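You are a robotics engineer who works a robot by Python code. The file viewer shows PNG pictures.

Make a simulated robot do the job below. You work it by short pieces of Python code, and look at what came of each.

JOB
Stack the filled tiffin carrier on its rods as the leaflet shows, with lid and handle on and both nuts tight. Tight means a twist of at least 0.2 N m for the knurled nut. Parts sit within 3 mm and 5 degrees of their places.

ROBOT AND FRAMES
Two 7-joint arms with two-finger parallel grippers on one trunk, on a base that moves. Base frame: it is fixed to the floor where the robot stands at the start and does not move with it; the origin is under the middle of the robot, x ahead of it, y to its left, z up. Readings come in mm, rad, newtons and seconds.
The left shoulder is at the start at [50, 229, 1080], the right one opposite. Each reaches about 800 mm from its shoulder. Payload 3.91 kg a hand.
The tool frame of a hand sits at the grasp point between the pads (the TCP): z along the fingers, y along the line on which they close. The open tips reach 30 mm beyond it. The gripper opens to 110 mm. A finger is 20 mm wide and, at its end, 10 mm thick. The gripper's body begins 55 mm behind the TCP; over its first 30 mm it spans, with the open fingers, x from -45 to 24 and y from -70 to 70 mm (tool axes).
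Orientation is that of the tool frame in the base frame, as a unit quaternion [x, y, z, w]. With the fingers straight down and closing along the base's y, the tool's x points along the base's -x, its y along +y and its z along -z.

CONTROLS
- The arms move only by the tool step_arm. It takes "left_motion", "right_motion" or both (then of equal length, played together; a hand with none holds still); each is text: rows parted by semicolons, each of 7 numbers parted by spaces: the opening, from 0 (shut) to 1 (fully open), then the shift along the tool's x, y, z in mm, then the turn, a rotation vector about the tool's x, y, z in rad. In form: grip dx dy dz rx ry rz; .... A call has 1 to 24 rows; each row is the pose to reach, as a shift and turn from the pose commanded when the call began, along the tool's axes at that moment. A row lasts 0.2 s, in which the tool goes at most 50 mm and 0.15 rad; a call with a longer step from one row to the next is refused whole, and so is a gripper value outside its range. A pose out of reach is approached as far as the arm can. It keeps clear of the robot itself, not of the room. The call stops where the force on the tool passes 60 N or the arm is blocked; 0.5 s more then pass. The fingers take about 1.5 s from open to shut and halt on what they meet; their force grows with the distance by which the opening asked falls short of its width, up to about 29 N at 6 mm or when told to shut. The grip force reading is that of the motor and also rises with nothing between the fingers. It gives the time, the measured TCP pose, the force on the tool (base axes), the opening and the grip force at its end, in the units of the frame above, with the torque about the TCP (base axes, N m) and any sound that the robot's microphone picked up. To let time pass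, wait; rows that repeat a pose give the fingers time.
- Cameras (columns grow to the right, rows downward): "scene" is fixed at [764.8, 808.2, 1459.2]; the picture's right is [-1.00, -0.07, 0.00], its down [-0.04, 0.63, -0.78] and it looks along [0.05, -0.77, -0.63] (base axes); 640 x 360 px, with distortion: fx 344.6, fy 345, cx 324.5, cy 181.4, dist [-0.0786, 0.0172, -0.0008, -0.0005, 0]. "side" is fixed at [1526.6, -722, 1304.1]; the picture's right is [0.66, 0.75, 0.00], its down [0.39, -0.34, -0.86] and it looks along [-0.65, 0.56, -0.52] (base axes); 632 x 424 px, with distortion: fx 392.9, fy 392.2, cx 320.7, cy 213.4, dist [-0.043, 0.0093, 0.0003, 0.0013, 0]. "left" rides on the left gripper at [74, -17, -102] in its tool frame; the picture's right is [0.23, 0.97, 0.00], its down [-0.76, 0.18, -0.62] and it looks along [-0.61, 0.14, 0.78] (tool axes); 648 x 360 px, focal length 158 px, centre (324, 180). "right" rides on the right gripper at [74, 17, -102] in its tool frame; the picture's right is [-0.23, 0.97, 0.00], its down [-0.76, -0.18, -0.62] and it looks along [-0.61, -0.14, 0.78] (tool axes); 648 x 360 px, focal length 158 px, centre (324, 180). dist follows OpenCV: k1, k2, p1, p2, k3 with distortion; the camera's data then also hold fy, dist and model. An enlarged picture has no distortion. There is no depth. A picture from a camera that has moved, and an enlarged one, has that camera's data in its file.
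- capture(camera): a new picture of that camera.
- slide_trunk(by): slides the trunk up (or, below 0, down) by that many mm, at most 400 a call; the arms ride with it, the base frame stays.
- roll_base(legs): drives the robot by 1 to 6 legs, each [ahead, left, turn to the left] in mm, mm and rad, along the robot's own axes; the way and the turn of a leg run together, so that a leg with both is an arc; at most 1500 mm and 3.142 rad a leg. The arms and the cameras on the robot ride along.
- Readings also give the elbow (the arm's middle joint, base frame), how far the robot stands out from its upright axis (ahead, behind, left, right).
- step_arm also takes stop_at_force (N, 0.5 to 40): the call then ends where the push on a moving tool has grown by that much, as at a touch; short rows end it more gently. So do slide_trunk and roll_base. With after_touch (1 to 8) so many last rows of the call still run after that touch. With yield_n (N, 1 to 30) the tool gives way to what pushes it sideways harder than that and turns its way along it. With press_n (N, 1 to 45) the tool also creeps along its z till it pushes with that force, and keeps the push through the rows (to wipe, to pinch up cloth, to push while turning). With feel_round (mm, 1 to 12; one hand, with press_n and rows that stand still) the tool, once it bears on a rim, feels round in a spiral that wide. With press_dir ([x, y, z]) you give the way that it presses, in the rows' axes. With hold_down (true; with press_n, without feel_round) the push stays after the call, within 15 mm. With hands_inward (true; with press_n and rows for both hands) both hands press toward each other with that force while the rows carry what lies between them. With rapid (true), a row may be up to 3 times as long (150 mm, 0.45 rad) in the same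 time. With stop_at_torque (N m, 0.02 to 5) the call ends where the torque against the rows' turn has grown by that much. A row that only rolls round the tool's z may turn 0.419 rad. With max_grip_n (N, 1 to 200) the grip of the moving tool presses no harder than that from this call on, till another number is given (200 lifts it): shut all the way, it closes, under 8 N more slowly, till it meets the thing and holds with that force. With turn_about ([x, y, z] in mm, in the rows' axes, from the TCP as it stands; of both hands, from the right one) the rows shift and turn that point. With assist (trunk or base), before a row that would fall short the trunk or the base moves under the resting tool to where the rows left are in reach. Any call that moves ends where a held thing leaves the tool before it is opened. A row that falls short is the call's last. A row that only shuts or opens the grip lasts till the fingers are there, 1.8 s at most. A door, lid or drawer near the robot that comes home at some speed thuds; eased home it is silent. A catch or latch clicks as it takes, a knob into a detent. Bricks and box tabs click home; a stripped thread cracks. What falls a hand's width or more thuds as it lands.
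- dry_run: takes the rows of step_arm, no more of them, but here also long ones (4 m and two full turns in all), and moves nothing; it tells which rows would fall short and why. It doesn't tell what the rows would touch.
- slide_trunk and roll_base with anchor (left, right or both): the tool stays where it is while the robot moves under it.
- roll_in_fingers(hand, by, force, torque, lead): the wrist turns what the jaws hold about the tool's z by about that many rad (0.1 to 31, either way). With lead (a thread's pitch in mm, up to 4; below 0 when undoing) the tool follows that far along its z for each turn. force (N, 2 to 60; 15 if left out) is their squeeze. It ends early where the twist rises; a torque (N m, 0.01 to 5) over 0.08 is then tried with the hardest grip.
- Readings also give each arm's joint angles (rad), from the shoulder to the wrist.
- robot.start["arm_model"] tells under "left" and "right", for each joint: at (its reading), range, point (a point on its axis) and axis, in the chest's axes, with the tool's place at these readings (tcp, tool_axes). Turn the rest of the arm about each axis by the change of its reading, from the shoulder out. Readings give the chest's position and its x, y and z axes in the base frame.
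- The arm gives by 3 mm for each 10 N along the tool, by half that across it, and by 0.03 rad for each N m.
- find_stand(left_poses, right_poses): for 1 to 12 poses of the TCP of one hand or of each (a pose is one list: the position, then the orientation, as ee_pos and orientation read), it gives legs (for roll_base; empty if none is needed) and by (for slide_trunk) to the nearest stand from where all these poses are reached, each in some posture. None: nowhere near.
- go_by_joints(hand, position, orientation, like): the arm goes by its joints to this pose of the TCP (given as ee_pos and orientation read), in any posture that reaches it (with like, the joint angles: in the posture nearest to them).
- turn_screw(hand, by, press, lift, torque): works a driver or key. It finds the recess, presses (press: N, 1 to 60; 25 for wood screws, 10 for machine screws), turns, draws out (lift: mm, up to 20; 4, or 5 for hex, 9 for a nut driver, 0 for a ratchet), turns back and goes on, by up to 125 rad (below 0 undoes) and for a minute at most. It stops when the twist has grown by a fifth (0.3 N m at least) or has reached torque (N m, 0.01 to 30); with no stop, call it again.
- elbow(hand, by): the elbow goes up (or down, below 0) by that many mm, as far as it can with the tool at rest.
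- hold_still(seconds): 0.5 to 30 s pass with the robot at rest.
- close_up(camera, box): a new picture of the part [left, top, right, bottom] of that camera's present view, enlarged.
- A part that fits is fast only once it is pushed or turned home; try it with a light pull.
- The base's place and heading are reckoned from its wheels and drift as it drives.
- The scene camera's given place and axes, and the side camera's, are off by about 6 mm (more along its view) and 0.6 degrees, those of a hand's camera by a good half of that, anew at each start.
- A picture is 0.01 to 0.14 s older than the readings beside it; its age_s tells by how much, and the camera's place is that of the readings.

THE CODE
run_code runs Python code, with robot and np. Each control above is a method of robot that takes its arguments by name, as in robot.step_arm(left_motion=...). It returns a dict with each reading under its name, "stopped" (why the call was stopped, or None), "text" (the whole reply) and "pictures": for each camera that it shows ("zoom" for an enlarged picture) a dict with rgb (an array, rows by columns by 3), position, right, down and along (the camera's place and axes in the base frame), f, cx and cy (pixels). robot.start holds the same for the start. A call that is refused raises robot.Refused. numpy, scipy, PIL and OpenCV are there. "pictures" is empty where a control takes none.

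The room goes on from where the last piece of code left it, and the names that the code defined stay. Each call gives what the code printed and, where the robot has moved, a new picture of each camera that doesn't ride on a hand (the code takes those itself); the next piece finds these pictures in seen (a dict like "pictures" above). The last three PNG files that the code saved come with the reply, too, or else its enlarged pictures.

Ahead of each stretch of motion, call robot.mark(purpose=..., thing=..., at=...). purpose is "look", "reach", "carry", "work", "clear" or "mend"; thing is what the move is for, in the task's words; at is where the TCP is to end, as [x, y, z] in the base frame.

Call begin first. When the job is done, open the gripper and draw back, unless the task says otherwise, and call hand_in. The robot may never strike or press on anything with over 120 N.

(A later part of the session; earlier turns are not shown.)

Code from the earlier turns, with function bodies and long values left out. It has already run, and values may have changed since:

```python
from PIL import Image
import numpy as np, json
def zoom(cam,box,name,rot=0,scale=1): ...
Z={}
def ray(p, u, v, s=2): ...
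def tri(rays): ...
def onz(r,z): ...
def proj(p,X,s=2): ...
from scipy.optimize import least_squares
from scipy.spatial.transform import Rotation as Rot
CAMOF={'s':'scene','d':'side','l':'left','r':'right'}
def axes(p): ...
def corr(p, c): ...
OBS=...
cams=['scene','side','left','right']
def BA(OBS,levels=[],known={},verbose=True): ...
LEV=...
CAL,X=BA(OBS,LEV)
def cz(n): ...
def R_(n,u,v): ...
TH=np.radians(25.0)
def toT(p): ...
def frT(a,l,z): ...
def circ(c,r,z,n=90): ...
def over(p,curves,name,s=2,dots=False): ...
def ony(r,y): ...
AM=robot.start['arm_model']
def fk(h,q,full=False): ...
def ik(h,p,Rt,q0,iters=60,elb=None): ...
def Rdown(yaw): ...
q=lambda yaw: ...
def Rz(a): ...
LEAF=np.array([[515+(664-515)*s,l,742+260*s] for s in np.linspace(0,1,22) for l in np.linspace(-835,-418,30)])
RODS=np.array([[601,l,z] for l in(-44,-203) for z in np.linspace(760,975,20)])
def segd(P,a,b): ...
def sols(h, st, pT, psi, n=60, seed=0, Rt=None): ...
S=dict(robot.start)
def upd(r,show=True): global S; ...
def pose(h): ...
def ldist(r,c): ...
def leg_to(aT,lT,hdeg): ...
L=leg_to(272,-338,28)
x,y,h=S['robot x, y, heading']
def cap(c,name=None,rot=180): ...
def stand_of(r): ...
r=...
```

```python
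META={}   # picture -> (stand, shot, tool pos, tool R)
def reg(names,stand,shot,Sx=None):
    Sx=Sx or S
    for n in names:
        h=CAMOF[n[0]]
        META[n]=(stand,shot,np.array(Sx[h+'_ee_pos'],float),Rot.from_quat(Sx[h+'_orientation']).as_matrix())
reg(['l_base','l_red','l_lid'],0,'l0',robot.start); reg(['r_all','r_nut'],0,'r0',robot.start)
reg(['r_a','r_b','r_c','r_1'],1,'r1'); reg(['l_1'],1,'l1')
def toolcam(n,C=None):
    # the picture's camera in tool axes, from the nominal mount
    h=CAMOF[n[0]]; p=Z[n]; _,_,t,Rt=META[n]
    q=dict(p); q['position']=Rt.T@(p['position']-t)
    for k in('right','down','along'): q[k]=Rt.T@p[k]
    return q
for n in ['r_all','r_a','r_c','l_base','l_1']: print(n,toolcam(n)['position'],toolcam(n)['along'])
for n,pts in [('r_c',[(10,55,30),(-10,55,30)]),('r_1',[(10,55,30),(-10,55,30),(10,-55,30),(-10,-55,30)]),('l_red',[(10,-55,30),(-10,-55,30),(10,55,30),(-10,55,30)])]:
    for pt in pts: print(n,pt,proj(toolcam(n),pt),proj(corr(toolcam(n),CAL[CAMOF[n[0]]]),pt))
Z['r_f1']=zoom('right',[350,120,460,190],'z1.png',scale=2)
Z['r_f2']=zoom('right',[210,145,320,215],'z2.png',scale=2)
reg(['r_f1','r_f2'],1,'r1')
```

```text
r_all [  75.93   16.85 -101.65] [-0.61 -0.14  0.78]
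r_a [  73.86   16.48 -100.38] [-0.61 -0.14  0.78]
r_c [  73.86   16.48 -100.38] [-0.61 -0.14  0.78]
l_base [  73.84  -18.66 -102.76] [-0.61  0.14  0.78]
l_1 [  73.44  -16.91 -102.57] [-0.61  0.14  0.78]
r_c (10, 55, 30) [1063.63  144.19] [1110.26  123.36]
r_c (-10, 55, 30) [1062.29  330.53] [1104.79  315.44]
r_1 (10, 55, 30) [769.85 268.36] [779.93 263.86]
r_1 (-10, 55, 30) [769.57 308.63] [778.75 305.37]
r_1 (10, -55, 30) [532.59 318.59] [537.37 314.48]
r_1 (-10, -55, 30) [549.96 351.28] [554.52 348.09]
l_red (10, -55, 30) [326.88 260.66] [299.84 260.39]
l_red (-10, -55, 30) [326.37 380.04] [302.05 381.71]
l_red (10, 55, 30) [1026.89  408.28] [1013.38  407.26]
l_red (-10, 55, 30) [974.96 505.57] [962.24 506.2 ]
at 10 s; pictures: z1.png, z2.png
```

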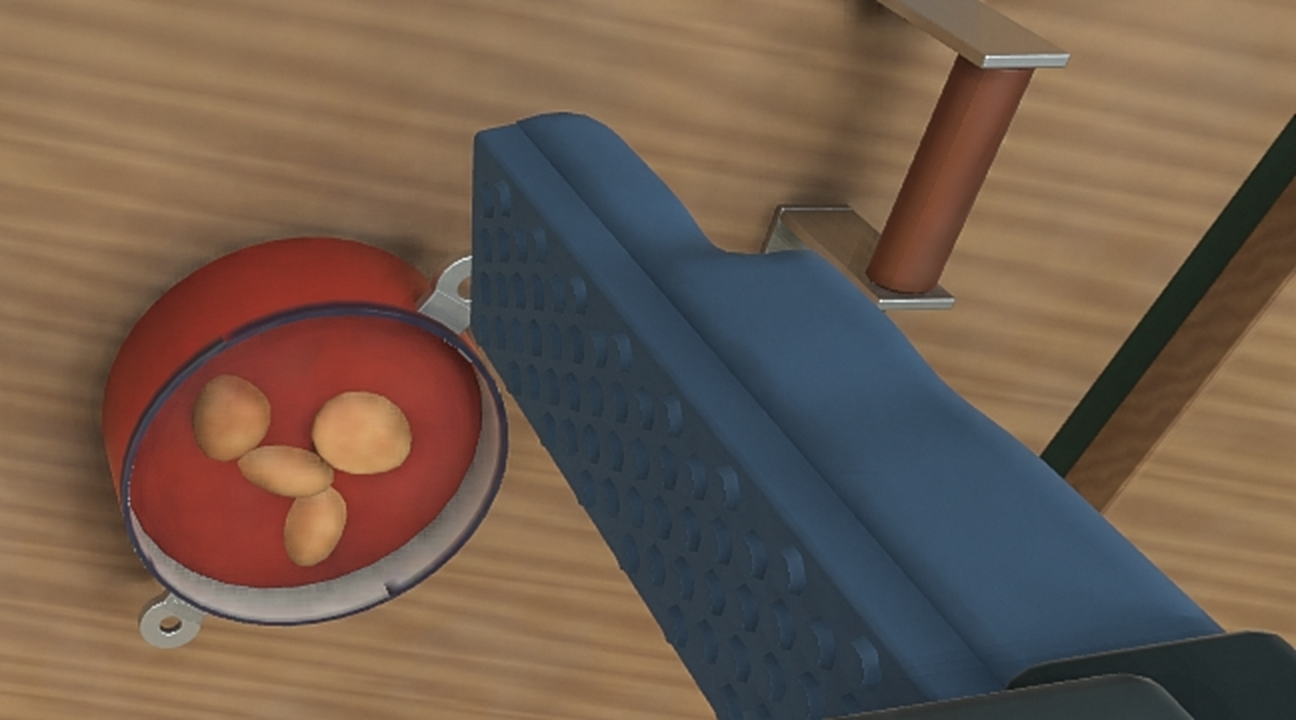

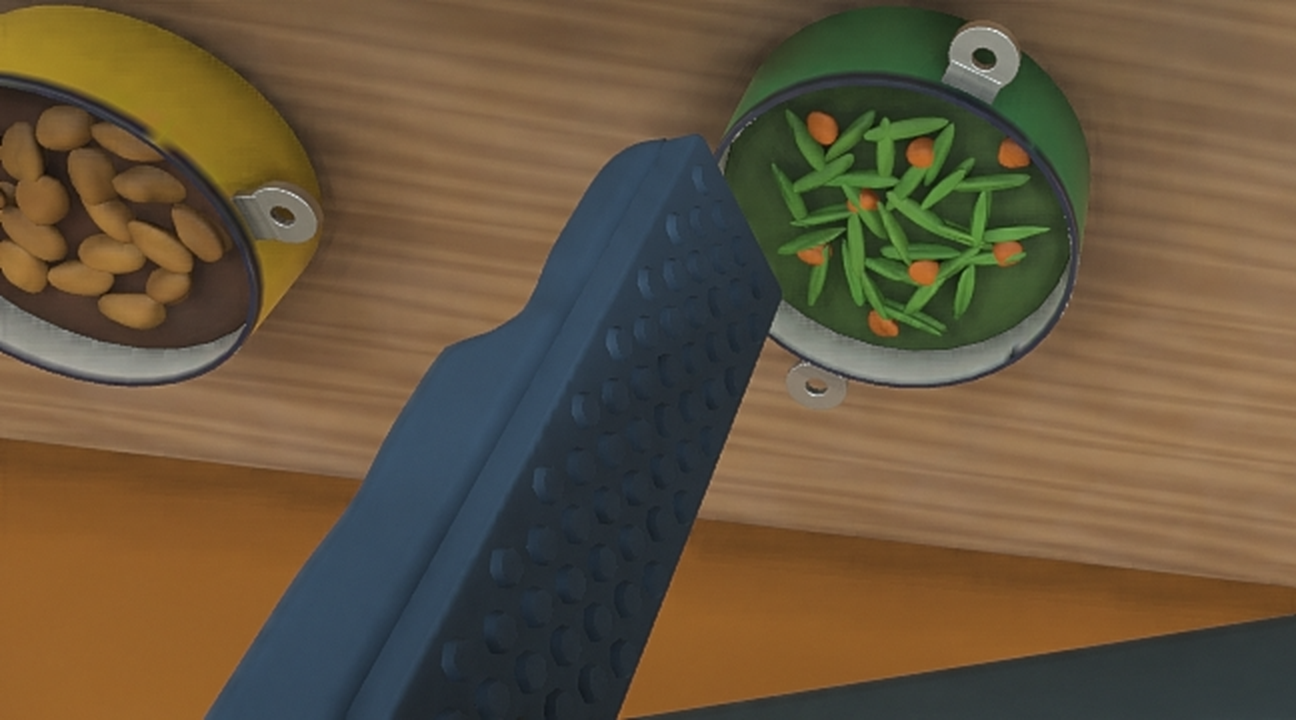

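```python
MOUNT={'right':np.array([74,17,-102.]),'left':np.array([74,-17,-102.])}
def mountaxes(h):
    A=np.mean([axes(toolcam(n)) for n in (['r_all','r_a'] if h=='right' else ['l_base','l_1'])],0)
    u,_,vt=np.linalg.svd(A); return u@vt
MAX={h:mountaxes(h) for h in MOUNT}
def toolpose(n):
    h=CAMOF[n[0]]; p=Z[n]; _,_,t,Rt=META[n]
    R2=axes(p)@MAX[h].T; u,_,vt=np.linalg.svd(Rt+R2); Rm=u@vt
    return (t+p['position']-Rm@MOUNT[h])/2,Rm
def handcam(n,C,t=np.zeros(3),Rt=np.eye(3)):
    h=CAMOF[n[0]]; q=dict(Z[n]); q['position']=t+Rt@MOUNT[h]
    q['right'],q['down'],q['along']=(Rt@MAX[h]).T
    return corr(q,C[h])
PIV=np.array([600,140,0.])
def o2w(d,p): return Rz(d[2])@(p-PIV)+PIV+np.array([d[0],d[1],0])
def w2o(d,p): return Rz(-d[2])@(p-PIV-np.array([d[0],d[1],0]))+PIV
FING=[('r_f1',476,131,(10,55,30)),('r_f1',471,333,(-10,55,30)),('r_f2',700,135,(10,-55,30)),('r_f2',781,292,(-10,-55,30)),
('l_red',293,252,(10,-55,30)),('l_red',296,365,(-10,-55,30)),('l_red',1010,402,(10,55,30)),('l_red',961,496,(-10,55,30))]
def add(n,d):
    for k,(u,v) in d.items(): OBS.setdefault(k,[]).append((n,u,v))
add('r_a',{'rodR_top':(663,501),'rodL_top':(1190,599),'h_near':(1034,578),'nut1':(188,146),'Lf_bl':(88,568)})
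add('r_b',{'nut2':(1097,251),'yel_l':(1004,527),'yel_r':(671,553),'knob':(276,242)})
add('r_c',{'red_far':(820,574),'green_near':(256,295),'green_far':(105,593)})
add('s_gy',{'green_far':(490,517)})
LEV[1].append('green_far')
DRIFT={0:np.zeros(3)}; SHOT={}
def BA2(verbose=True):
    global CAL,DRIFT,SHOT
    names=list(OBS); used=sorted({n for k in OBS for n,_,_ in OBS[k]})
    stands=sorted({META[n][0] for n in used if n in META}-{0}); shots=sorted({META[n][1] for n in used if n in META})
    TP={n:toolpose(n) for n in used if n in META}
    sc=np.array([1,1,1,.01,.01,.01]); ns,nh=len(stands),len(shots)
    def unpack(x):
        C={c:x[6*i:6*i+6]*sc for i,c in enumerate(cams)}
        D={s:x[24+3*i:27+3*i]*[1,1,.01] for i,s in enumerate(stands)}; D[0]=np.zeros(3)
        o=24+3*ns; H={s:x[o+6*i:o+6*i+6]*sc for i,s in enumerate(shots)}
        return C,D,H,x[o+6*nh:].reshape(-1,3)
    def camof(n,C,D,H):
        if n not in META: return corr(Z[n],C[CAMOF[n[0]]])
        t,Rt=TP[n]; d=D[META[n][0]]; e=H[META[n][1]]
        return handcam(n,C,o2w(d,t+e[:3]),Rz(d[2])@Rot.from_rotvec(e[3:]).as_matrix()@Rt)
    def res(x):
        C,D,H,Xs=unpack(x); cache={n:camof(n,C,D,H) for n in used}; r=[]
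        for k,Xk in zip(names,Xs):
            for n,u,v in OBS[k]: r+=list(proj(cache[n],Xk)-[u,v])
        for n,u,v,pt in FING: r+=list((proj(handcam(n,C),pt)-[u,v])/4)
        for c in cams: r+=list(C[c]/np.array((4,4,7,.007,.007,.007) if c in('scene','side') else (2.2,2.2,3,.004,.004,.004)))
        for s in stands: r+=list(D[s]/[15,15,.02])
        for s in shots: r+=list(H[s]/[.55,.55,.55,.001,.001,.001])
        for grp in LEV:
            zs=np.array([Xs[names.index(k)][2] for k in grp]); r+=list((zs-zs.mean())/0.15)
        for a,b in [('rodL_top','blockL')]: r+=list((Xs[names.index(a)]-Xs[names.index(b)])[:2]/0.2)
        return np.array(r)
    x0=np.r_[np.concatenate([CAL[c]/sc for c in cams]),np.concatenate([DRIFT.get(s,np.zeros(3))/[1,1,.01] for s in stands]),np.zeros(6*nh),np.concatenate([X[k] for k in names])]
    s=least_squares(res,x0,loss='soft_l1',f_scale=2)
    C,D,H,Xs=unpack(s.x); CAL=C; DRIFT.update(D); SHOT=H; X.update(dict(zip(names,Xs)))
    if verbose:
        for k in names: print(k,X[k],toT(X[k]),[tuple(np.round(proj(camof(n,C,D,H),X[k])-[u,v],1).tolist()) for n,u,v in OBS[k]])
        print([np.round(proj(handcam(n,C),pt)-[u,v]) for n,u,v,pt in FING])
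        for c in cams: print(c,C[c][:3],np.degrees(C[c][3:]))
        for k in D: print('stand',k,D[k][:2],np.degrees(D[k][2]))
        for k in H: print('shot',k,H[k][:3],np.degrees(H[k][3:]))
BA2()
```

```text
rodR_top [631.04  69.7  976.07] [ 601.37 -203.53  976.07] [(-0.0, -0.1), (-0.1, -0.2), (0.0, 0.0), (-0.0, -0.0)]
rodL_top [563.79 214.24 976.1 ] [601.51 -44.1  976.1 ] [(0.8, 0.2), (-0.0, -0.1), (-0.3, 0.2), (0.0, 0.3)]
red_near [719.14 287.64 788.94] [773.33 -43.23 788.94] [(-0.3, -1.1), (0.3, -0.2), (0.3, 0.0), (0.3, 0.0), (0.0, -0.9)]
red_far [877.65 301.29 788.9 ] [922.75 -97.85 788.9 ] [(-0.2, -0.4), (-0.2, -0.5), (0.2, 0.3)]
h_near [545.8  326.04 743.38] [632.45  64.83 743.38] [(0.4, 0.2), (0.1, 0.4), (-0.4, -0.2), (0.2, 0.3), (-0.2, 0.3)]
h_far [676.82 416.78 743.37] [789.55  91.7  743.37] [(-0.2, -0.2), (0.2, -0.3)]
green_near [894.98  45.61 788.98] [ 830.4  -336.9   788.98] [(0.0, 0.8), (-0.3, 0.1), (-0.2, 0.3)]
nut2 [ 956.13 -138.79  754.42] [ 807.89 -529.87  754.42] [(-0.2, 0.0), (0.4, 0.0), (-0.1, -1.0)]
yel_l [1087.31 -128.67  789.  ] [ 931.06 -576.13  789.  ] [(0.8, 0.8), (0.5, 0.4), (-0.3, -0.2)]
yel_r [1188.85 -251.61  788.93] [ 971.13 -730.46  788.93] [(0.8, 0.2), (-0.1, -0.1), (-0.3, 1.1)]
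knob [1134.24 -414.36  764.51] [ 852.86 -854.89  764.51] [(0.3, -0.4), (-0.0, 0.1), (-0.2, -0.3), (0.3, 0.6)]
nut1 [ 643.2  -109.2   754.38] [ 536.79 -370.8   754.38] [(0.4, -0.1), (0.1, -0.0), (-0.0, 0.3), (0.1, -0.1)]
Lf_bl [815.44 -81.83 742.11] [ 704.46 -418.78  742.11] [(-0.9, 0.6), (0.2, 0.5), (0.1, 0.7), (-0.3, 0.2), (0.2, -0.9)]
Lf_br [ 993.78 -459.8   742.03] [ 706.35 -836.71  742.03] [(-1.1, -0.4), (-0.3, -0.6)]
blockL [563.79 214.22 764.41] [601.5  -44.12 764.41] [(-0.3, -0.1), (0.2, -0.3), (0.2, 0.1)]
Lf_tl [ 778.71  -99.22 1002.64] [ 663.82 -419.02 1002.64] [(0.1, 0.4), (-0.0, 0.3)]
Lf_tr [ 956.04 -476.38 1002.57] [ 665.14 -835.79 1002.57] [(-0.1, -0.8), (0.1, -0.4)]
tab_nl [319.27 397.5  738.09] [457.35 225.33 738.09] [(0.1, -0.1), (0.1, 0.1)]
green_far [1053.99   58.83  788.99] [ 980.1  -392.12  788.99] [(0.1, -0.9), (-0.8, 0.2)]
[array([-1., -2.]), array([0., 4.]), array([-2., -8.]), array([2., 4.]), array([ 1., -2.]), array([0., 8.]), array([ 0., -3.]), array([-2.,  3.])]
scene [ 0.1   0.45 -1.33] [-0.33  0.    0.01]
side [-3.   -4.54 -2.83] [-0.12 -0.16  0.3 ]
left [2.52 1.72 1.99] [ 0.14 -0.13  0.31]
right [-3.02  1.38  0.78] [ 0.19 -0.23 -0.23]
stand 1 [-1.3  0.1] 0.2660463187405731
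stand 0 [0. 0.] 0.0
shot l0 [-0.28  0.12 -0.11] [ 0.    0.01 -0.02]
shot r0 [ 0.35 -0.11 -0.07] [-0.    0.01  0.01]
shot r1 [-0.    0.    0.11] [-0.01 -0.    0.  ]
at 10 s; pictures: none, as the robot has not moved
```

```python
from math import comb
STAND=1
GRIP={'left':1.0,'right':1.0}
def T2o(pT): return w2o(DRIFT[STAND],frT(*pT))
def o2T(p): return toT(o2w(DRIFT[STAND],np.array(p,float)))
def RT(psi): return Rdown(np.radians(psi)+TH-DRIFT[STAND][2])
def psi_of(Rm): return np.degrees(np.arctan2(Rm[1,0],Rm[0,0])-TH+DRIFT[STAND][2])
def bez(P,s):
    n=len(P)-1; return sum(comb(n,i)*(1-s)**(n-i)*s**i*np.array(P[i],float) for i in range(n+1))
def prof(n,acc=0.3):
    t=np.linspace(0,1,401); v=np.minimum(1,np.minimum(t,1-t)/acc); v=np.sin(v*np.pi/2)+0.02
    s=np.cumsum(v); s=(s-s[0])/(s[-1]-s[0]); return np.interp(np.arange(1,n+1)/n,t,s)
def plan(h,ctrl,R1=None,g1=None,step=38,rstep=0.12,rot=(0,1),gspan=(0,1),rv=None,start=None,nmin=2):
    p0,R0=start or pose(h); P=[p0]+list(ctrl); g0=GRIP[h]; g1=g0 if g1 is None else g1
    if rv is None: rv=np.zeros(3) if R1 is None else Rot.from_matrix(R1@R0.T).as_rotvec()
    ss=np.linspace(0,1,300); pts=np.array([bez(P,s) for s in ss]); L=np.r_[0,np.cumsum(np.linalg.norm(np.diff(pts,axis=0),axis=1))]+ss*1e-6
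    sm=lambda u,a:(lambda x:0.5*x+0.5*x*x*(3-2*x))(np.clip((u-a[0])/(a[1]-a[0]),0,1))
    for n in range(nmin,200):
        us=prof(n); out=[(np.array([np.interp(u*L[-1],L,pts[:,i]) for i in range(3)]),Rot.from_rotvec(rv*sm(u,rot)).as_matrix()@R0,g0+(g1-g0)*np.clip((u-gspan[0])/(gspan[1]-gspan[0]),0,1)) for u in us]
        seq=[(p0,R0,g0)]+out
        if max(np.linalg.norm(b[0]-a[0]) for a,b in zip(seq,seq[1:]))<=step and max(np.linalg.norm(Rot.from_matrix(b[1]@a[1].T).as_rotvec()) for a,b in zip(seq,seq[1:]))<=rstep: break
    return out
def rows(path,p0,R0):
    return '; '.join(' '.join(f'{v:.4f}' for v in [g,*(R0.T@(p-p0)),*Rot.from_matrix(R0.T@Rm).as_rotvec()]) for p,Rm,g in path)
def status(h='right'):
    p,Rm=pose(h); print(h,'T',o2T(p),'psi %.2f'%psi_of(Rm),'z axis',np.degrees(toT(Rm[:,2])[:2]),'F',S[h+'_contact_force'],'tq',S[h+'_wrist_torque'],'w',S[h+'_gripper_width'],'gf',S[h+'_gripper_force'])
    sh=np.array(S['chest position'])+np.array(S['chest axes']).T@np.array(AM[h]['point'][1])
    E=o2T(S[h+'_elbow']);W=o2T(p-190*Rm[:,2]);sh=o2T(sh)
    print('   q',S[h+'_joint angles'],'sh',sh,'elbow',E,'leaf clear %.0f'%min(segd(LEAF,sh,E)-60,segd(LEAF,E,W)-52),'rod clear %.0f'%(segd(RODS,E,W)-52))
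def run(h,path,dry=False,**kw):
    p0,R0=pose(h)
    if dry:
        idx=np.unique(np.linspace(0,len(path)-1,min(24,len(path))).round().astype(int))
        print(len(path),'rows;',robot.dry_run(**{h+'_motion':rows([path[i] for i in idx],p0,R0)})['text']); return
    k=int(np.ceil(len(path)/24)); m=int(np.ceil(len(path)/k))
    for i in range(0,len(path),m):
        part=path[i:i+m]
        r=upd(robot.step_arm(**{h+'_motion':rows(part,p0,R0)},**kw)); GRIP[h]=float(part[-1][2])
        extra=[l for l in r['text'].split('\n') if not any(l.startswith(s) for s in('t:','left_','right_','trunk travel','robot x','stands out','chest ','stops so far'))]
        if extra: print(extra)
        if r['stopped']: break
        p0,R0=part[-1][0],part[-1][1]
    status(h); return r
def pinch(a,b,side):
    c=toT((X[a]+X[b])/2); d=toT(X[b]-X[a]); ang=np.degrees(np.arctan2(d[1],d[0]))+side
    u=np.array([np.cos(np.radians(ang)),np.sin(np.radians(ang)),0])
    return c-63.8*u,ang+90
PG,psiG=pinch('green_near','green_far',90); print(PG,psiG)
status()
path=plan('right',[T2o((800,-300,1130)),T2o((PG[0],PG[1],1010)),T2o((PG[0],PG[1],900))],RT(psiG),0.2)
run('right',path,dry=True)
robot.mark(purpose='reach',thing='green tin',at=list(T2o((PG[0],PG[1],809))))
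r=run('right',path)
Z['r_2']=cap('right','z1.png',0); reg(['r_2'],1,'r2')
```

```text
[ 883.17 -424.37  788.99] 159.75208758658778
right T [ 640.38 -271.76 1163.8 ] psi -157.96 z axis [0.12 0.11] F [0.5, 0.1, 1.3] tq [0.0, -0.02, -0.02] w 109.8 gf 0.1
   q [1.665, 0.611, -1.278, 1.904, -1.377, 1.871, -1.808] sh [ 357.5  -506.49 1230.3 ] elbow [ 662.25 -556.97 1260.3 ] leaf clear 197 rod clear 332
15 rows; every row is in reach
t 13.9 stopped None
["right joints allow a turn about the tool's z of: [5.061, -0.873]"]
right T [ 881.43 -426.07  898.  ] psi -200.15 z axis [-0.11  0.04] F [0.0, 0.1, -1.0] tq [0.01, 0.01, 0.0] w 21.8 gf 0.1
   q [1.339, 0.735, -1.635, 1.038, -1.607, 1.297, -2.093] sh [ 357.85 -507.65 1229.1 ] elbow [ 649.56 -593.62 1171.  ] leaf clear 102 rod clear 319
at 14 s; pictures: scene, side, z1.png
```

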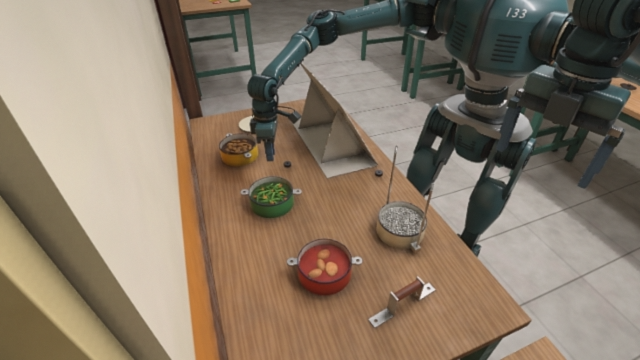

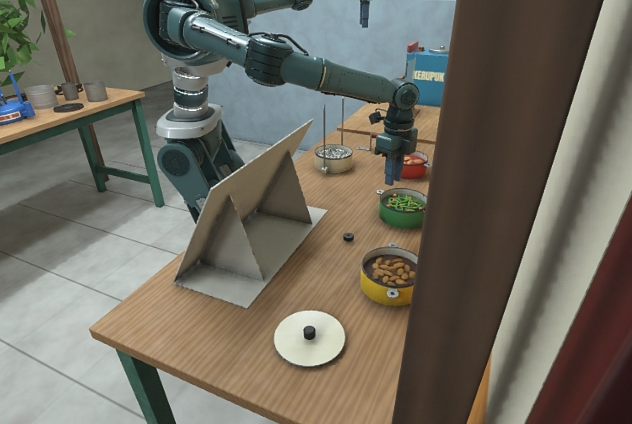

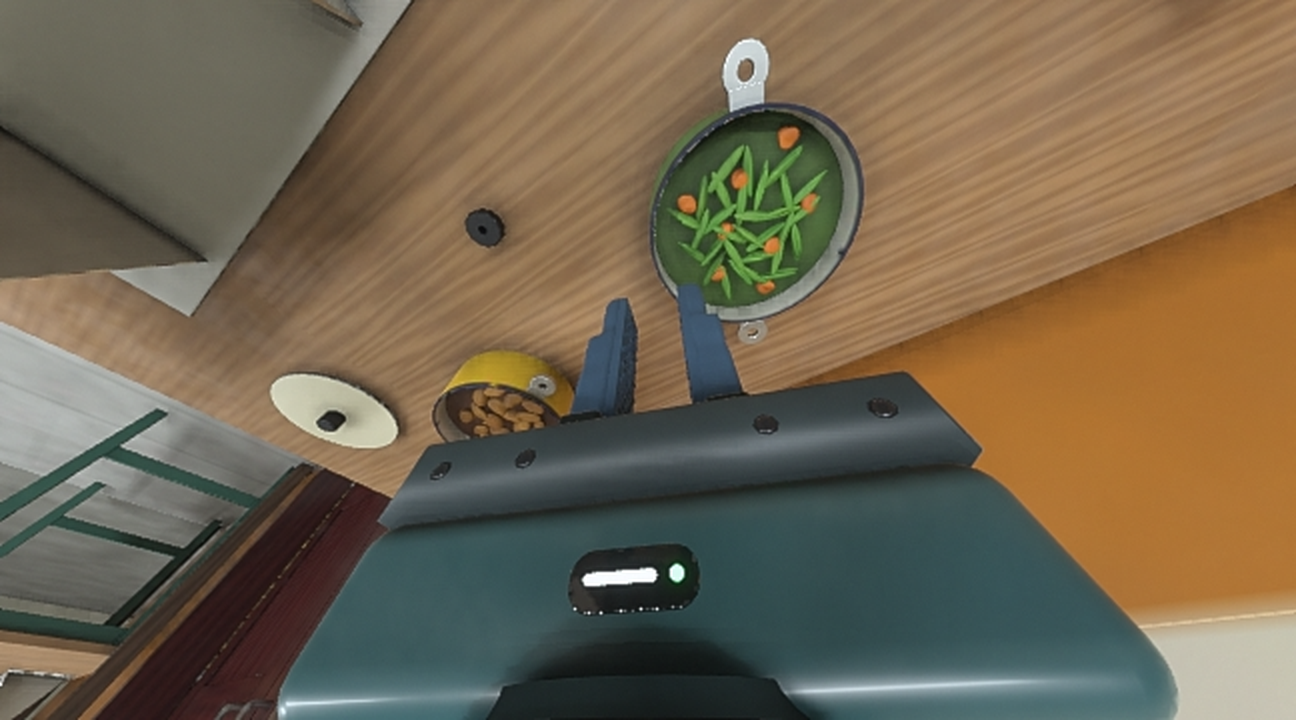

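```python
Z['r_2a']=zoom('right',[215,10,495,180],'z1.png',scale=2); reg(['r_2a'],1,'r2')
def hc(n):
    t,Rt=toolpose(n); d=DRIFT[META[n][0]]
    return handcam(n,CAL,o2w(d,t),Rz(d[2])@Rt)
def pred(n):
    c=hc(n) if n in META else cz(n)
    print(n,{k:tuple(np.round(proj(c,X[k]),1).tolist()) for k in X if 0<proj(c,X[k])[0]<1296 and 0<proj(c,X[k])[1]<720 and (X[k]-c['position'])@c['along']>0})
pred('r_2a')
Z['d_h']=zoom('side',[345,75,445,235],'z2.png',scale=2)
```

```text
r_2a {'green_near': (734.9, 94.0), 'nut2': (168.1, 441.3), 'green_far': (747.1, 660.4)}
at 14 s; pictures: z1.png, z2.png
```

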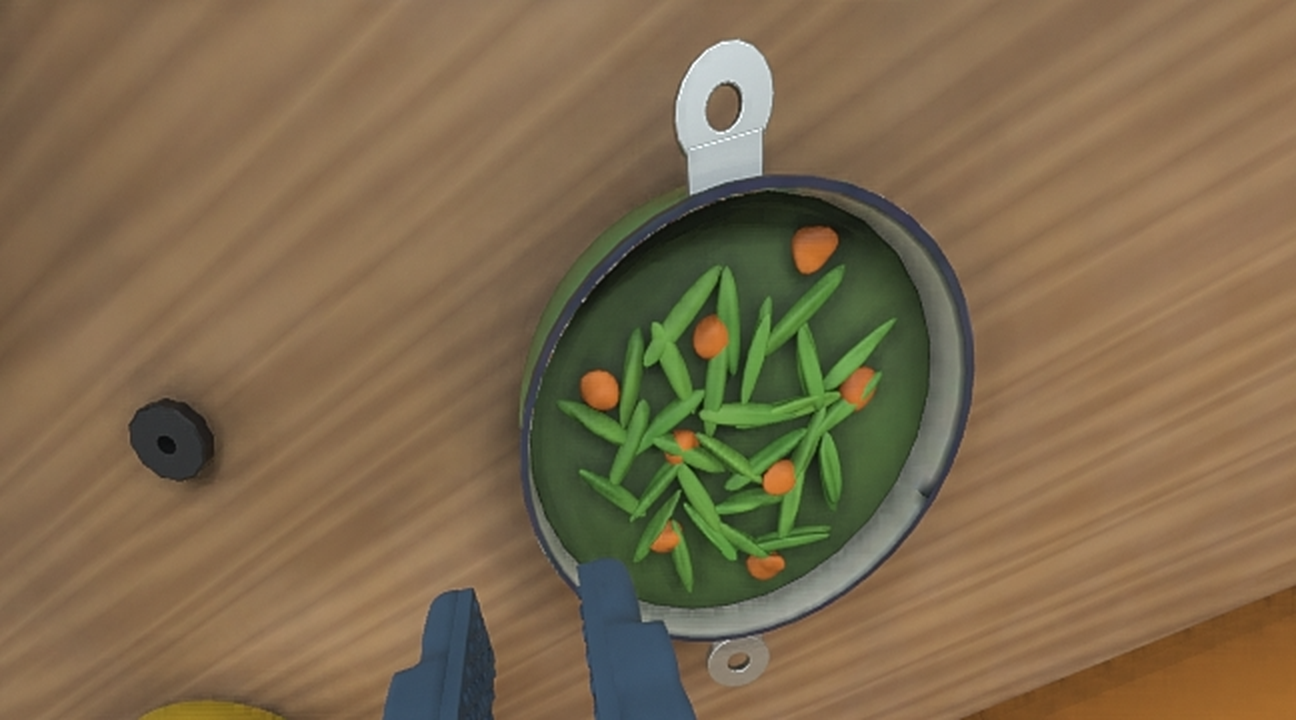

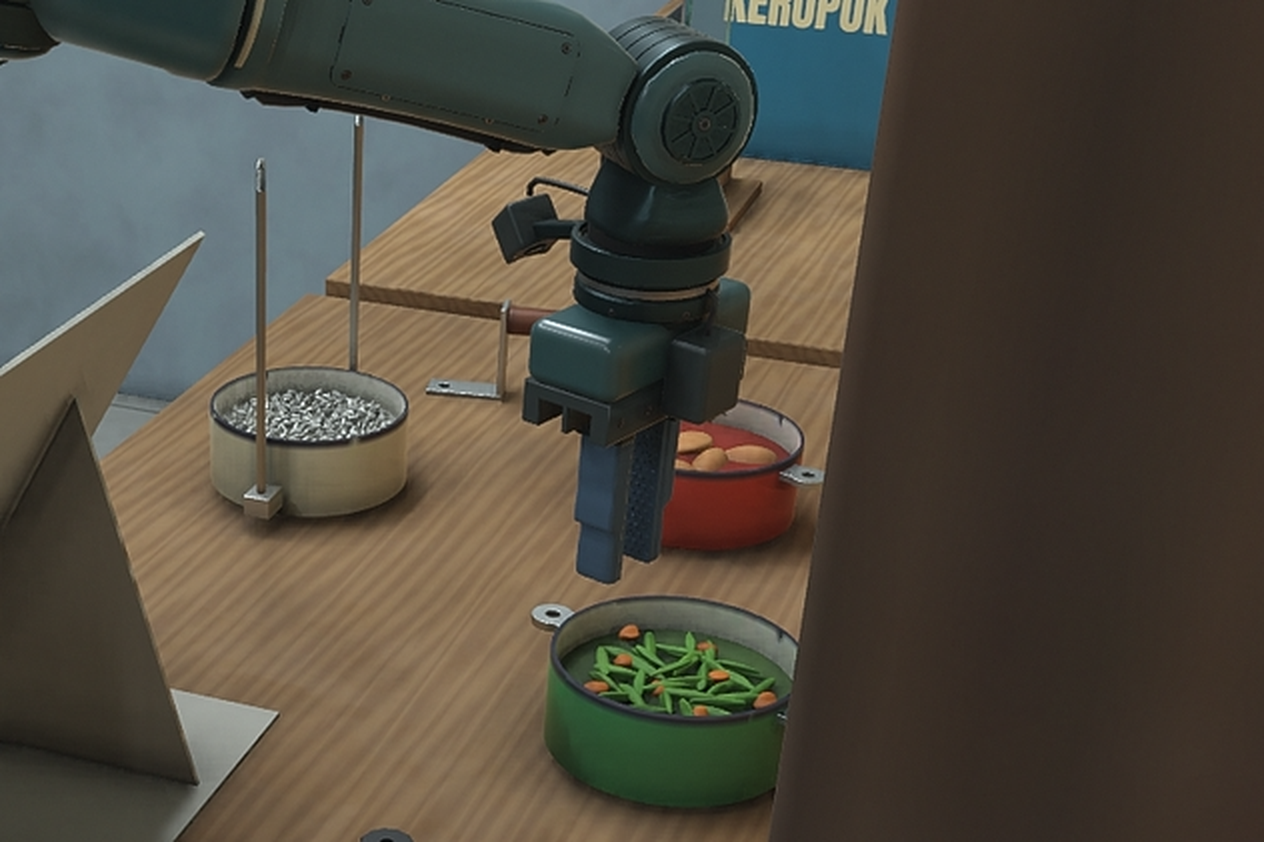

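```python
add('r_2a',{'green_near':(724,107),'nut2':(166,444),'green_far':(739,660)})
add('r_2',{'knob':(327,425),'yel_l':(542,384),'Lf_br':(191,315)})
BA2()
def truetool(n):
    t,Rt=toolpose(n); d=DRIFT[META[n][0]]; e=SHOT[META[n][1]]
    return o2w(d,t+e[:3]),Rz(d[2])@Rot.from_rotvec(e[3:]).as_matrix()@Rt
t,Rt=truetool('r_2a'); print('tool',toT(t)); 
for k in('green_near','green_far'): print(k,Rt.T@(X[k]-t))
```

```text
rodR_top [631.78  69.38 975.09] [ 601.91 -204.12  975.09] [(0.2, -0.1), (-0.1, -0.5), (0.2, 0.2), (-0.2, -0.2)]
rodL_top [564.46 214.41 975.13] [602.19 -44.23 975.13] [(0.9, 0.1), (-0.1, -0.2), (-0.5, 0.1), (0.2, 0.3)]
red_near [720.43 287.81 787.12] [774.57 -43.62 787.12] [(-0.5, -0.9), (0.2, -0.1), (0.2, -0.1), (0.2, -0.1), (0.2, -0.9)]
red_far [879.44 301.41 787.09] [924.43 -98.49 787.09] [(-0.3, -0.2), (-0.4, -0.6), (0.1, 0.5)]
h_near [546.5  326.47 741.42] [633.27  64.92 741.42] [(0.4, 0.3), (0.1, 0.6), (-0.4, -0.3), (0.1, 0.1), (-0.1, 0.4)]
h_far [678.02 417.24 741.37] [790.83  91.61 741.37] [(-0.4, -0.5), (0.5, -0.3)]
green_near [896.9   44.91 787.17] [ 831.85 -338.35  787.17] [(-0.4, 1.0), (0.3, 0.3), (-0.6, 0.7), (-0.4, -0.8)]
nut2 [ 957.98 -140.39  752.62] [ 808.9  -532.1   752.62] [(-0.2, -0.2), (0.1, -0.2), (-0.5, -1.1), (0.9, 0.1)]
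yel_l [1089.57 -130.22  787.18] [ 932.45 -578.49  787.18] [(0.9, 0.9), (0.2, 0.3), (-0.3, -0.6), (1.1, 1.7)]
yel_r [1191.57 -253.7   787.12] [ 972.71 -733.51  787.12] [(0.7, 0.2), (-0.1, 0.0), (-0.2, 0.9)]
knob [1136.69 -417.04  762.71] [ 853.94 -858.35  762.71] [(0.2, -0.5), (-0.0, 0.3), (-0.2, -0.2), (0.8, 0.5), (-0.9, 0.5)]
nut1 [ 643.91 -110.22  752.6 ] [ 537.   -372.02  752.6 ] [(0.6, -0.1), (0.2, -0.1), (-0.2, 0.3), (0.2, 0.1)]
Lf_bl [816.8  -82.99 740.16] [ 705.2  -420.41  740.16] [(-0.8, 0.7), (0.2, 0.5), (0.1, 0.6), (-0.2, 0.3), (0.2, -0.9)]
Lf_br [ 995.56 -462.41  740.06] [ 706.86 -839.82  740.06] [(-1.0, -0.4), (-0.1, -0.5), (-0.5, 0.2)]
blockL [564.47 214.37 762.71] [602.18 -44.27 762.71] [(-0.2, -0.0), (0.3, -0.2), (0.1, 0.1)]
Lf_tl [ 779.9  -100.26 1001.67] [ 664.46 -420.46 1001.67] [(0.0, 0.4), (-0.1, 0.3)]
Lf_tr [ 957.63 -478.96 1001.59] [ 665.49 -838.8  1001.59] [(-0.0, -0.9), (0.2, -0.4)]
tab_nl [319.26 398.27 736.28] [457.67 226.03 736.28] [(0.2, -0.2), (0.1, 0.1)]
green_far [1056.03   57.94  787.17] [ 981.58 -393.79  787.17] [(-0.0, -1.5), (-0.3, 0.3), (0.3, 0.6)]
[array([-2., -2.]), array([-0.,  4.]), array([-0., -7.]), array([4., 5.]), array([-1., -2.]), array([-1.,  8.]), array([ 1., -3.]), array([-1.,  3.])]
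scene [-1.49  1.17 -3.04] [-0.33  0.02  0.04]
side [-3.35 -1.84 -7.53] [-0.11 -0.14  0.35]
left [2.63 1.65 2.41] [ 0.13 -0.16  0.33]
right [-2.72  1.43  0.45] [ 0.21 -0.36 -0.2 ]
stand 1 [-0.85  0.13] 0.37676729556101873
stand 0 [0. 0.] 0.0
shot l0 [-0.16  0.38 -0.27] [ 0.    0.01 -0.03]
shot r0 [ 0.16 -0.35 -0.35] [-0.01  0.02  0.02]
shot r1 [ 0.2  -0.49 -0.2 ] [ 0.    0.02 -0.04]
shot r2 [-0.2   0.49  1.01] [-0.02 -0.02  0.02]
tool [ 883.37 -425.02  899.01]
green_near [ 77.84  63.81 112.  ]
green_far [-81.82  63.07 111.61]
at 14 s; pictures: none, as the robot has not moved
```

```python
def rel(h,d,rv=(0,0,0),g=None,**kw):
    p0,R0=pose(h)
    return plan(h,[p0+R0@np.array(d,float)],R0@Rot.from_rotvec(rv).as_matrix(),g,**kw)
path=rel('right',[-2.0,-0.5,92.2],[0,0,0.0046],step=24)
r=run('right',path)
Z['r_3']=zoom('right',[230,0,560,215],'z1.png',scale=2); reg(['r_3'],1,'r3')
Z['d_3']=zoom('side',[360,165,435,235],'z2.png',scale=2)
Z['s_3']=zoom('scene',[225,150,335,225],'z3.png',scale=2)
```

```text
t 15.3 stopped None
["right joints allow a turn about the tool's z of: [5.236, -0.698]"]
right T [ 883.7  -426.04  809.9 ] psi -200.50 z axis [0.04 0.11] F [-0.9, -0.9, 5.9] tq [0.04, 0.06, -0.04] w 21.6 gf 0.0
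   q [1.176, 0.597, -1.634, 0.78, -1.604, 1.141, -2.197] sh [ 359.43 -508.03 1230.1 ] elbow [ 650.05 -563.6  1124.5 ] leaf clear 50 rod clear 292
at 15 s; pictures: scene, side, z1.png, z2.png, z3.png
```

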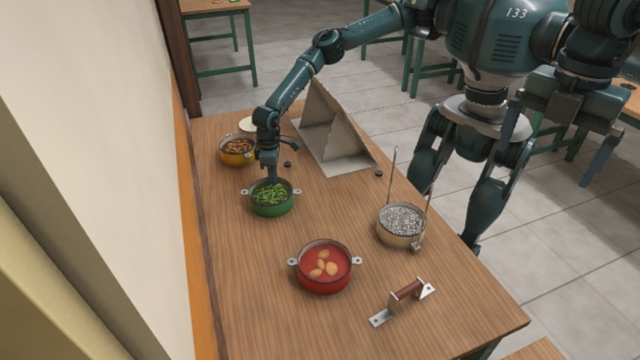

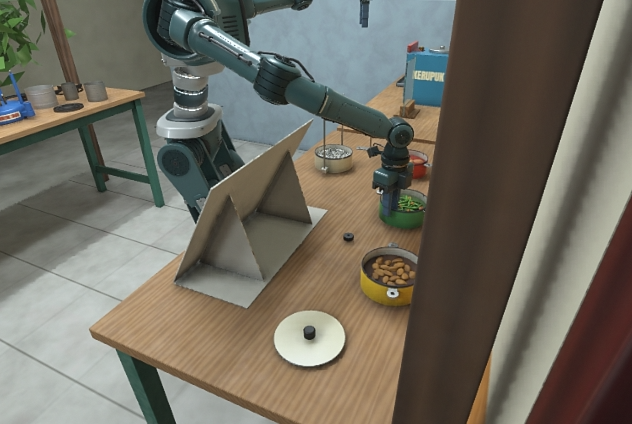

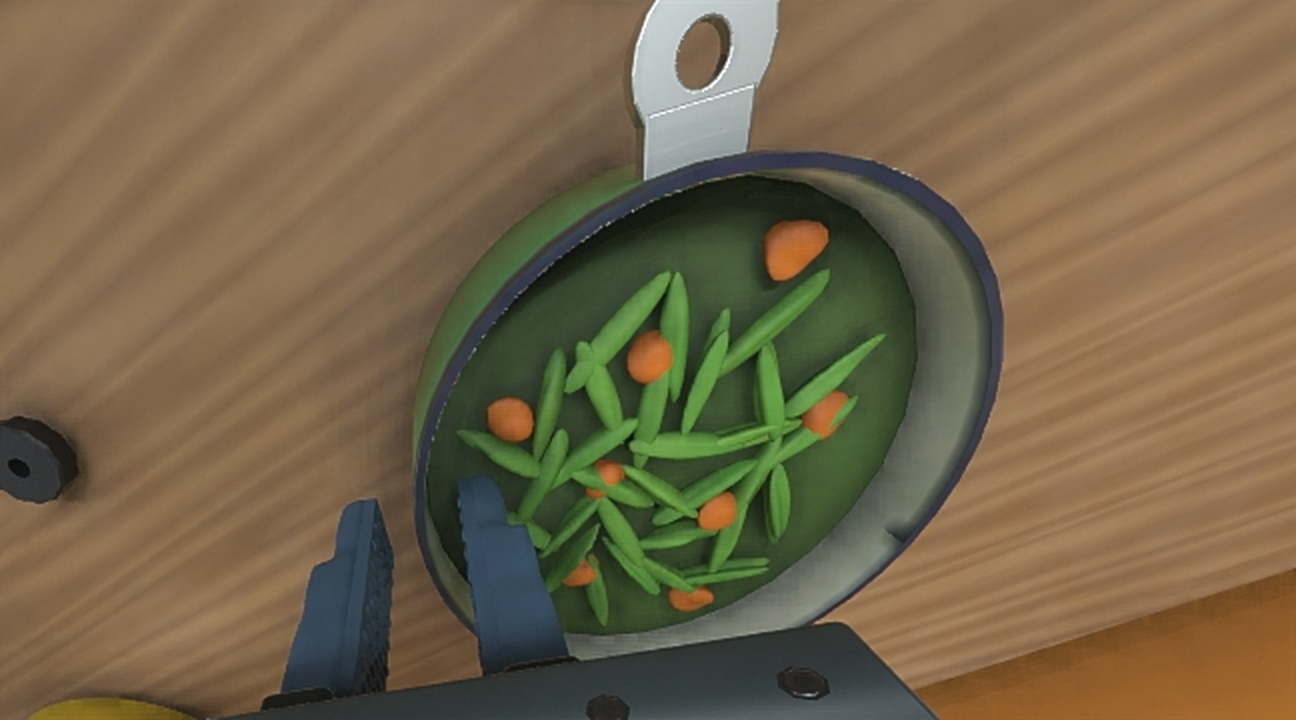

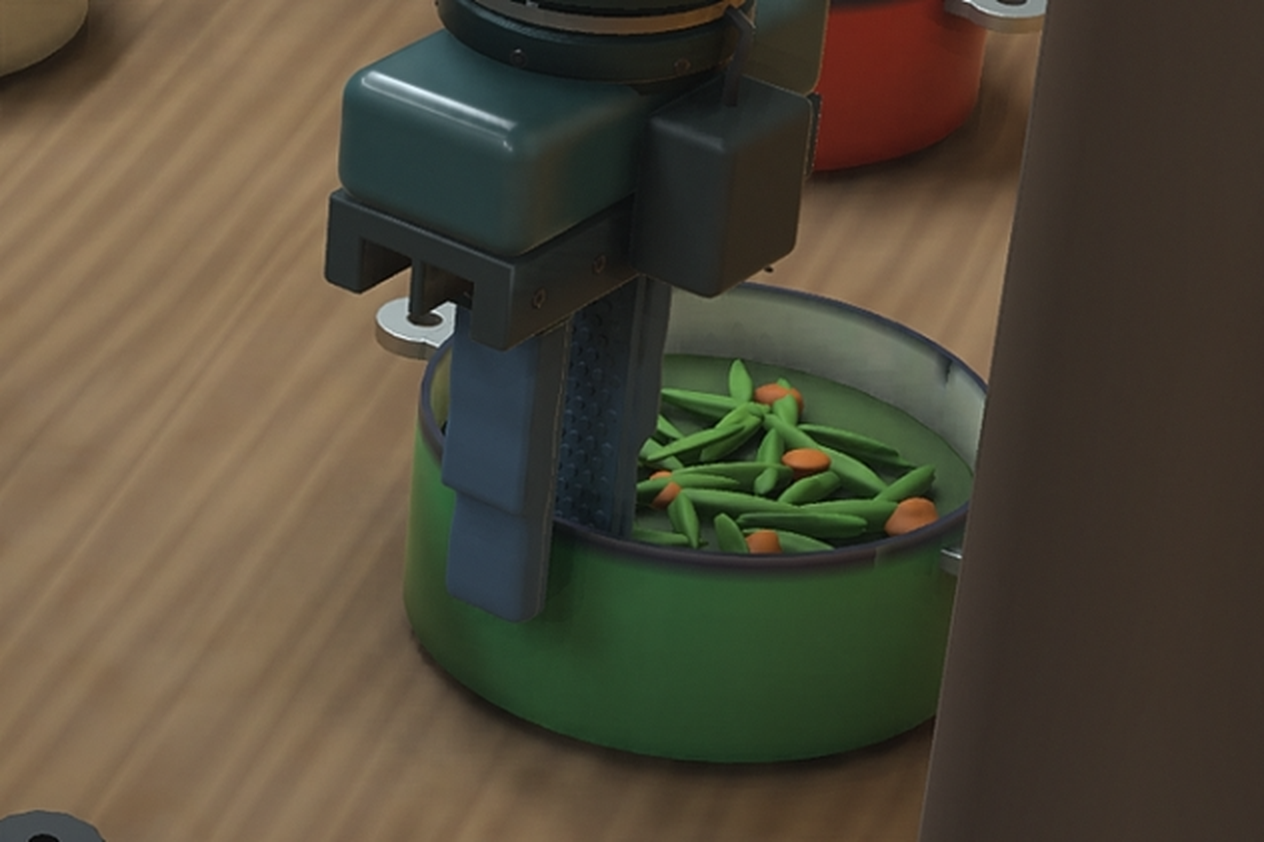

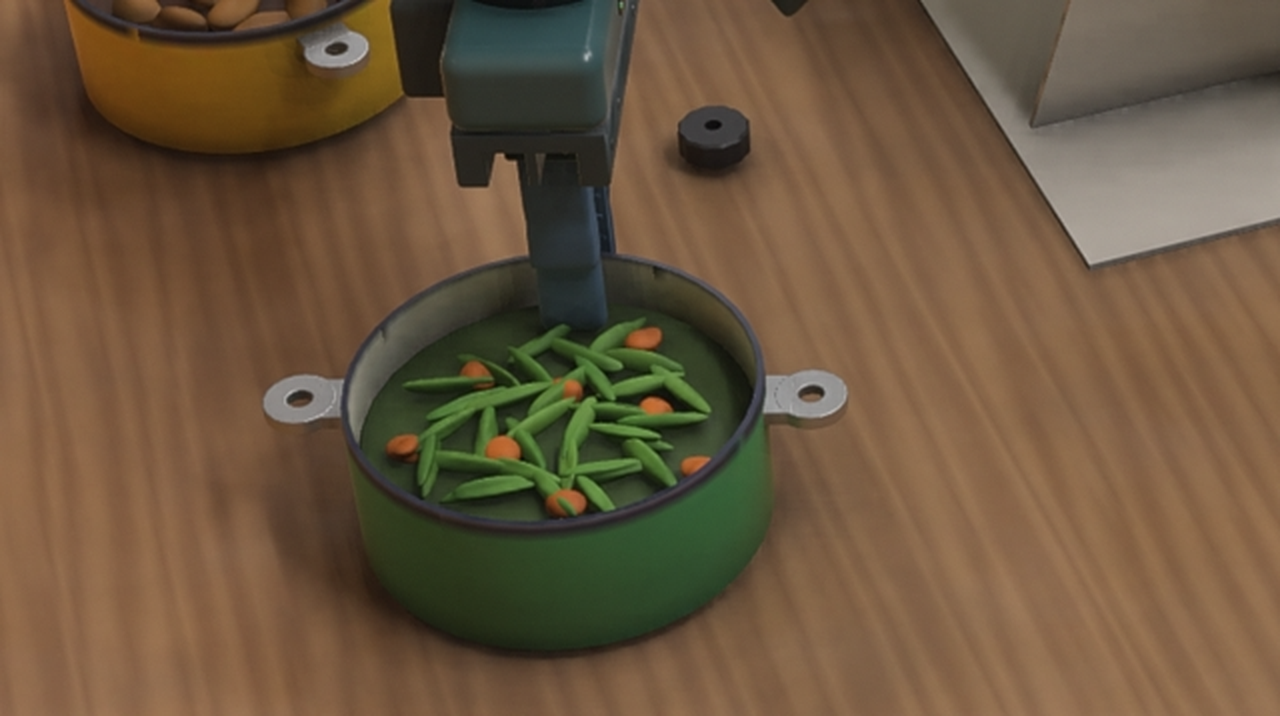

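```python
add('r_3',{'green_near':(704,53),'nut2':(18,466)})
add('s_3',{'green_near':(812,393),'green_far':(300,398),'nut2':(713,125),'yel_l':(336,48)})
BA2(False)
t,Rt=truetool('r_3'); print('tool',toT(t), 'lug',toT(X['green_near']),Rt.T@(X['green_near']-t),Rt.T@(X['green_far']-t),np.linalg.norm(X['green_near']-X['green_far']))
print(CAL,DRIFT,SHOT)
def boxpts(t,Rt,y0,y1,z=30):
    return np.array([t+Rt@np.array(v) for v in [(-10,y0,z),(10,y0,z),(10,y1,z),(-10,y1,z),(-10,y0,z)]])
c=(X['green_near']+X['green_far'])/2
cur=[boxpts(t,Rt,10.8,20.8),boxpts(t,Rt,-10.8,-20.8),circ(c,65.5,c[2]+5),circ(c,62.5,c[2]-13)]
over(cz('d_3'),cur,'z1.png'); over(cz('s_3'),cur,'z2.png')
tt,Rr=truetool('r_3'); over(handcam('r_3',CAL,tt,Rr),cur,'z3.png')
```

```text
tool [ 883.85 -425.9   809.57] lug [ 832.12 -338.26  787.2 ] [79.1  64.06 22.27] [-80.57  64.39  22.41] 159.67496050049257
{'scene': array([-1.69,  1.14, -3.48, -0.01,  0.  ,  0.  ]), 'side': array([-3.07, -1.97, -8.25, -0.  , -0.  ,  0.01]), 'left': array([ 2.59,  1.62,  2.35,  0.  , -0.  ,  0.01]), 'right': array([-2.75,  1.35,  0.45,  0.  , -0.01, -0.  ])} {0: array([0., 0., 0.]), 1: array([-1.1 ,  0.06,  0.01])} {'l0': array([-0.16,  0.38, -0.24,  0.  ,  0.  , -0.  ]), 'r0': array([ 0.16, -0.35, -0.36, -0.  ,  0.  ,  0.  ]), 'r1': array([ 0.36, -0.46, -0.13, -0.  ,  0.  , -0.  ]), 'r2': array([ 0.09,  0.58,  1.08, -0.  , -0.  ,  0.  ]), 'r3': array([-0.48, -0.08, -0.12,  0.  , -0.  ,  0.  ])}
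at 15 s; pictures: z1.png, z2.png, z3.png
```

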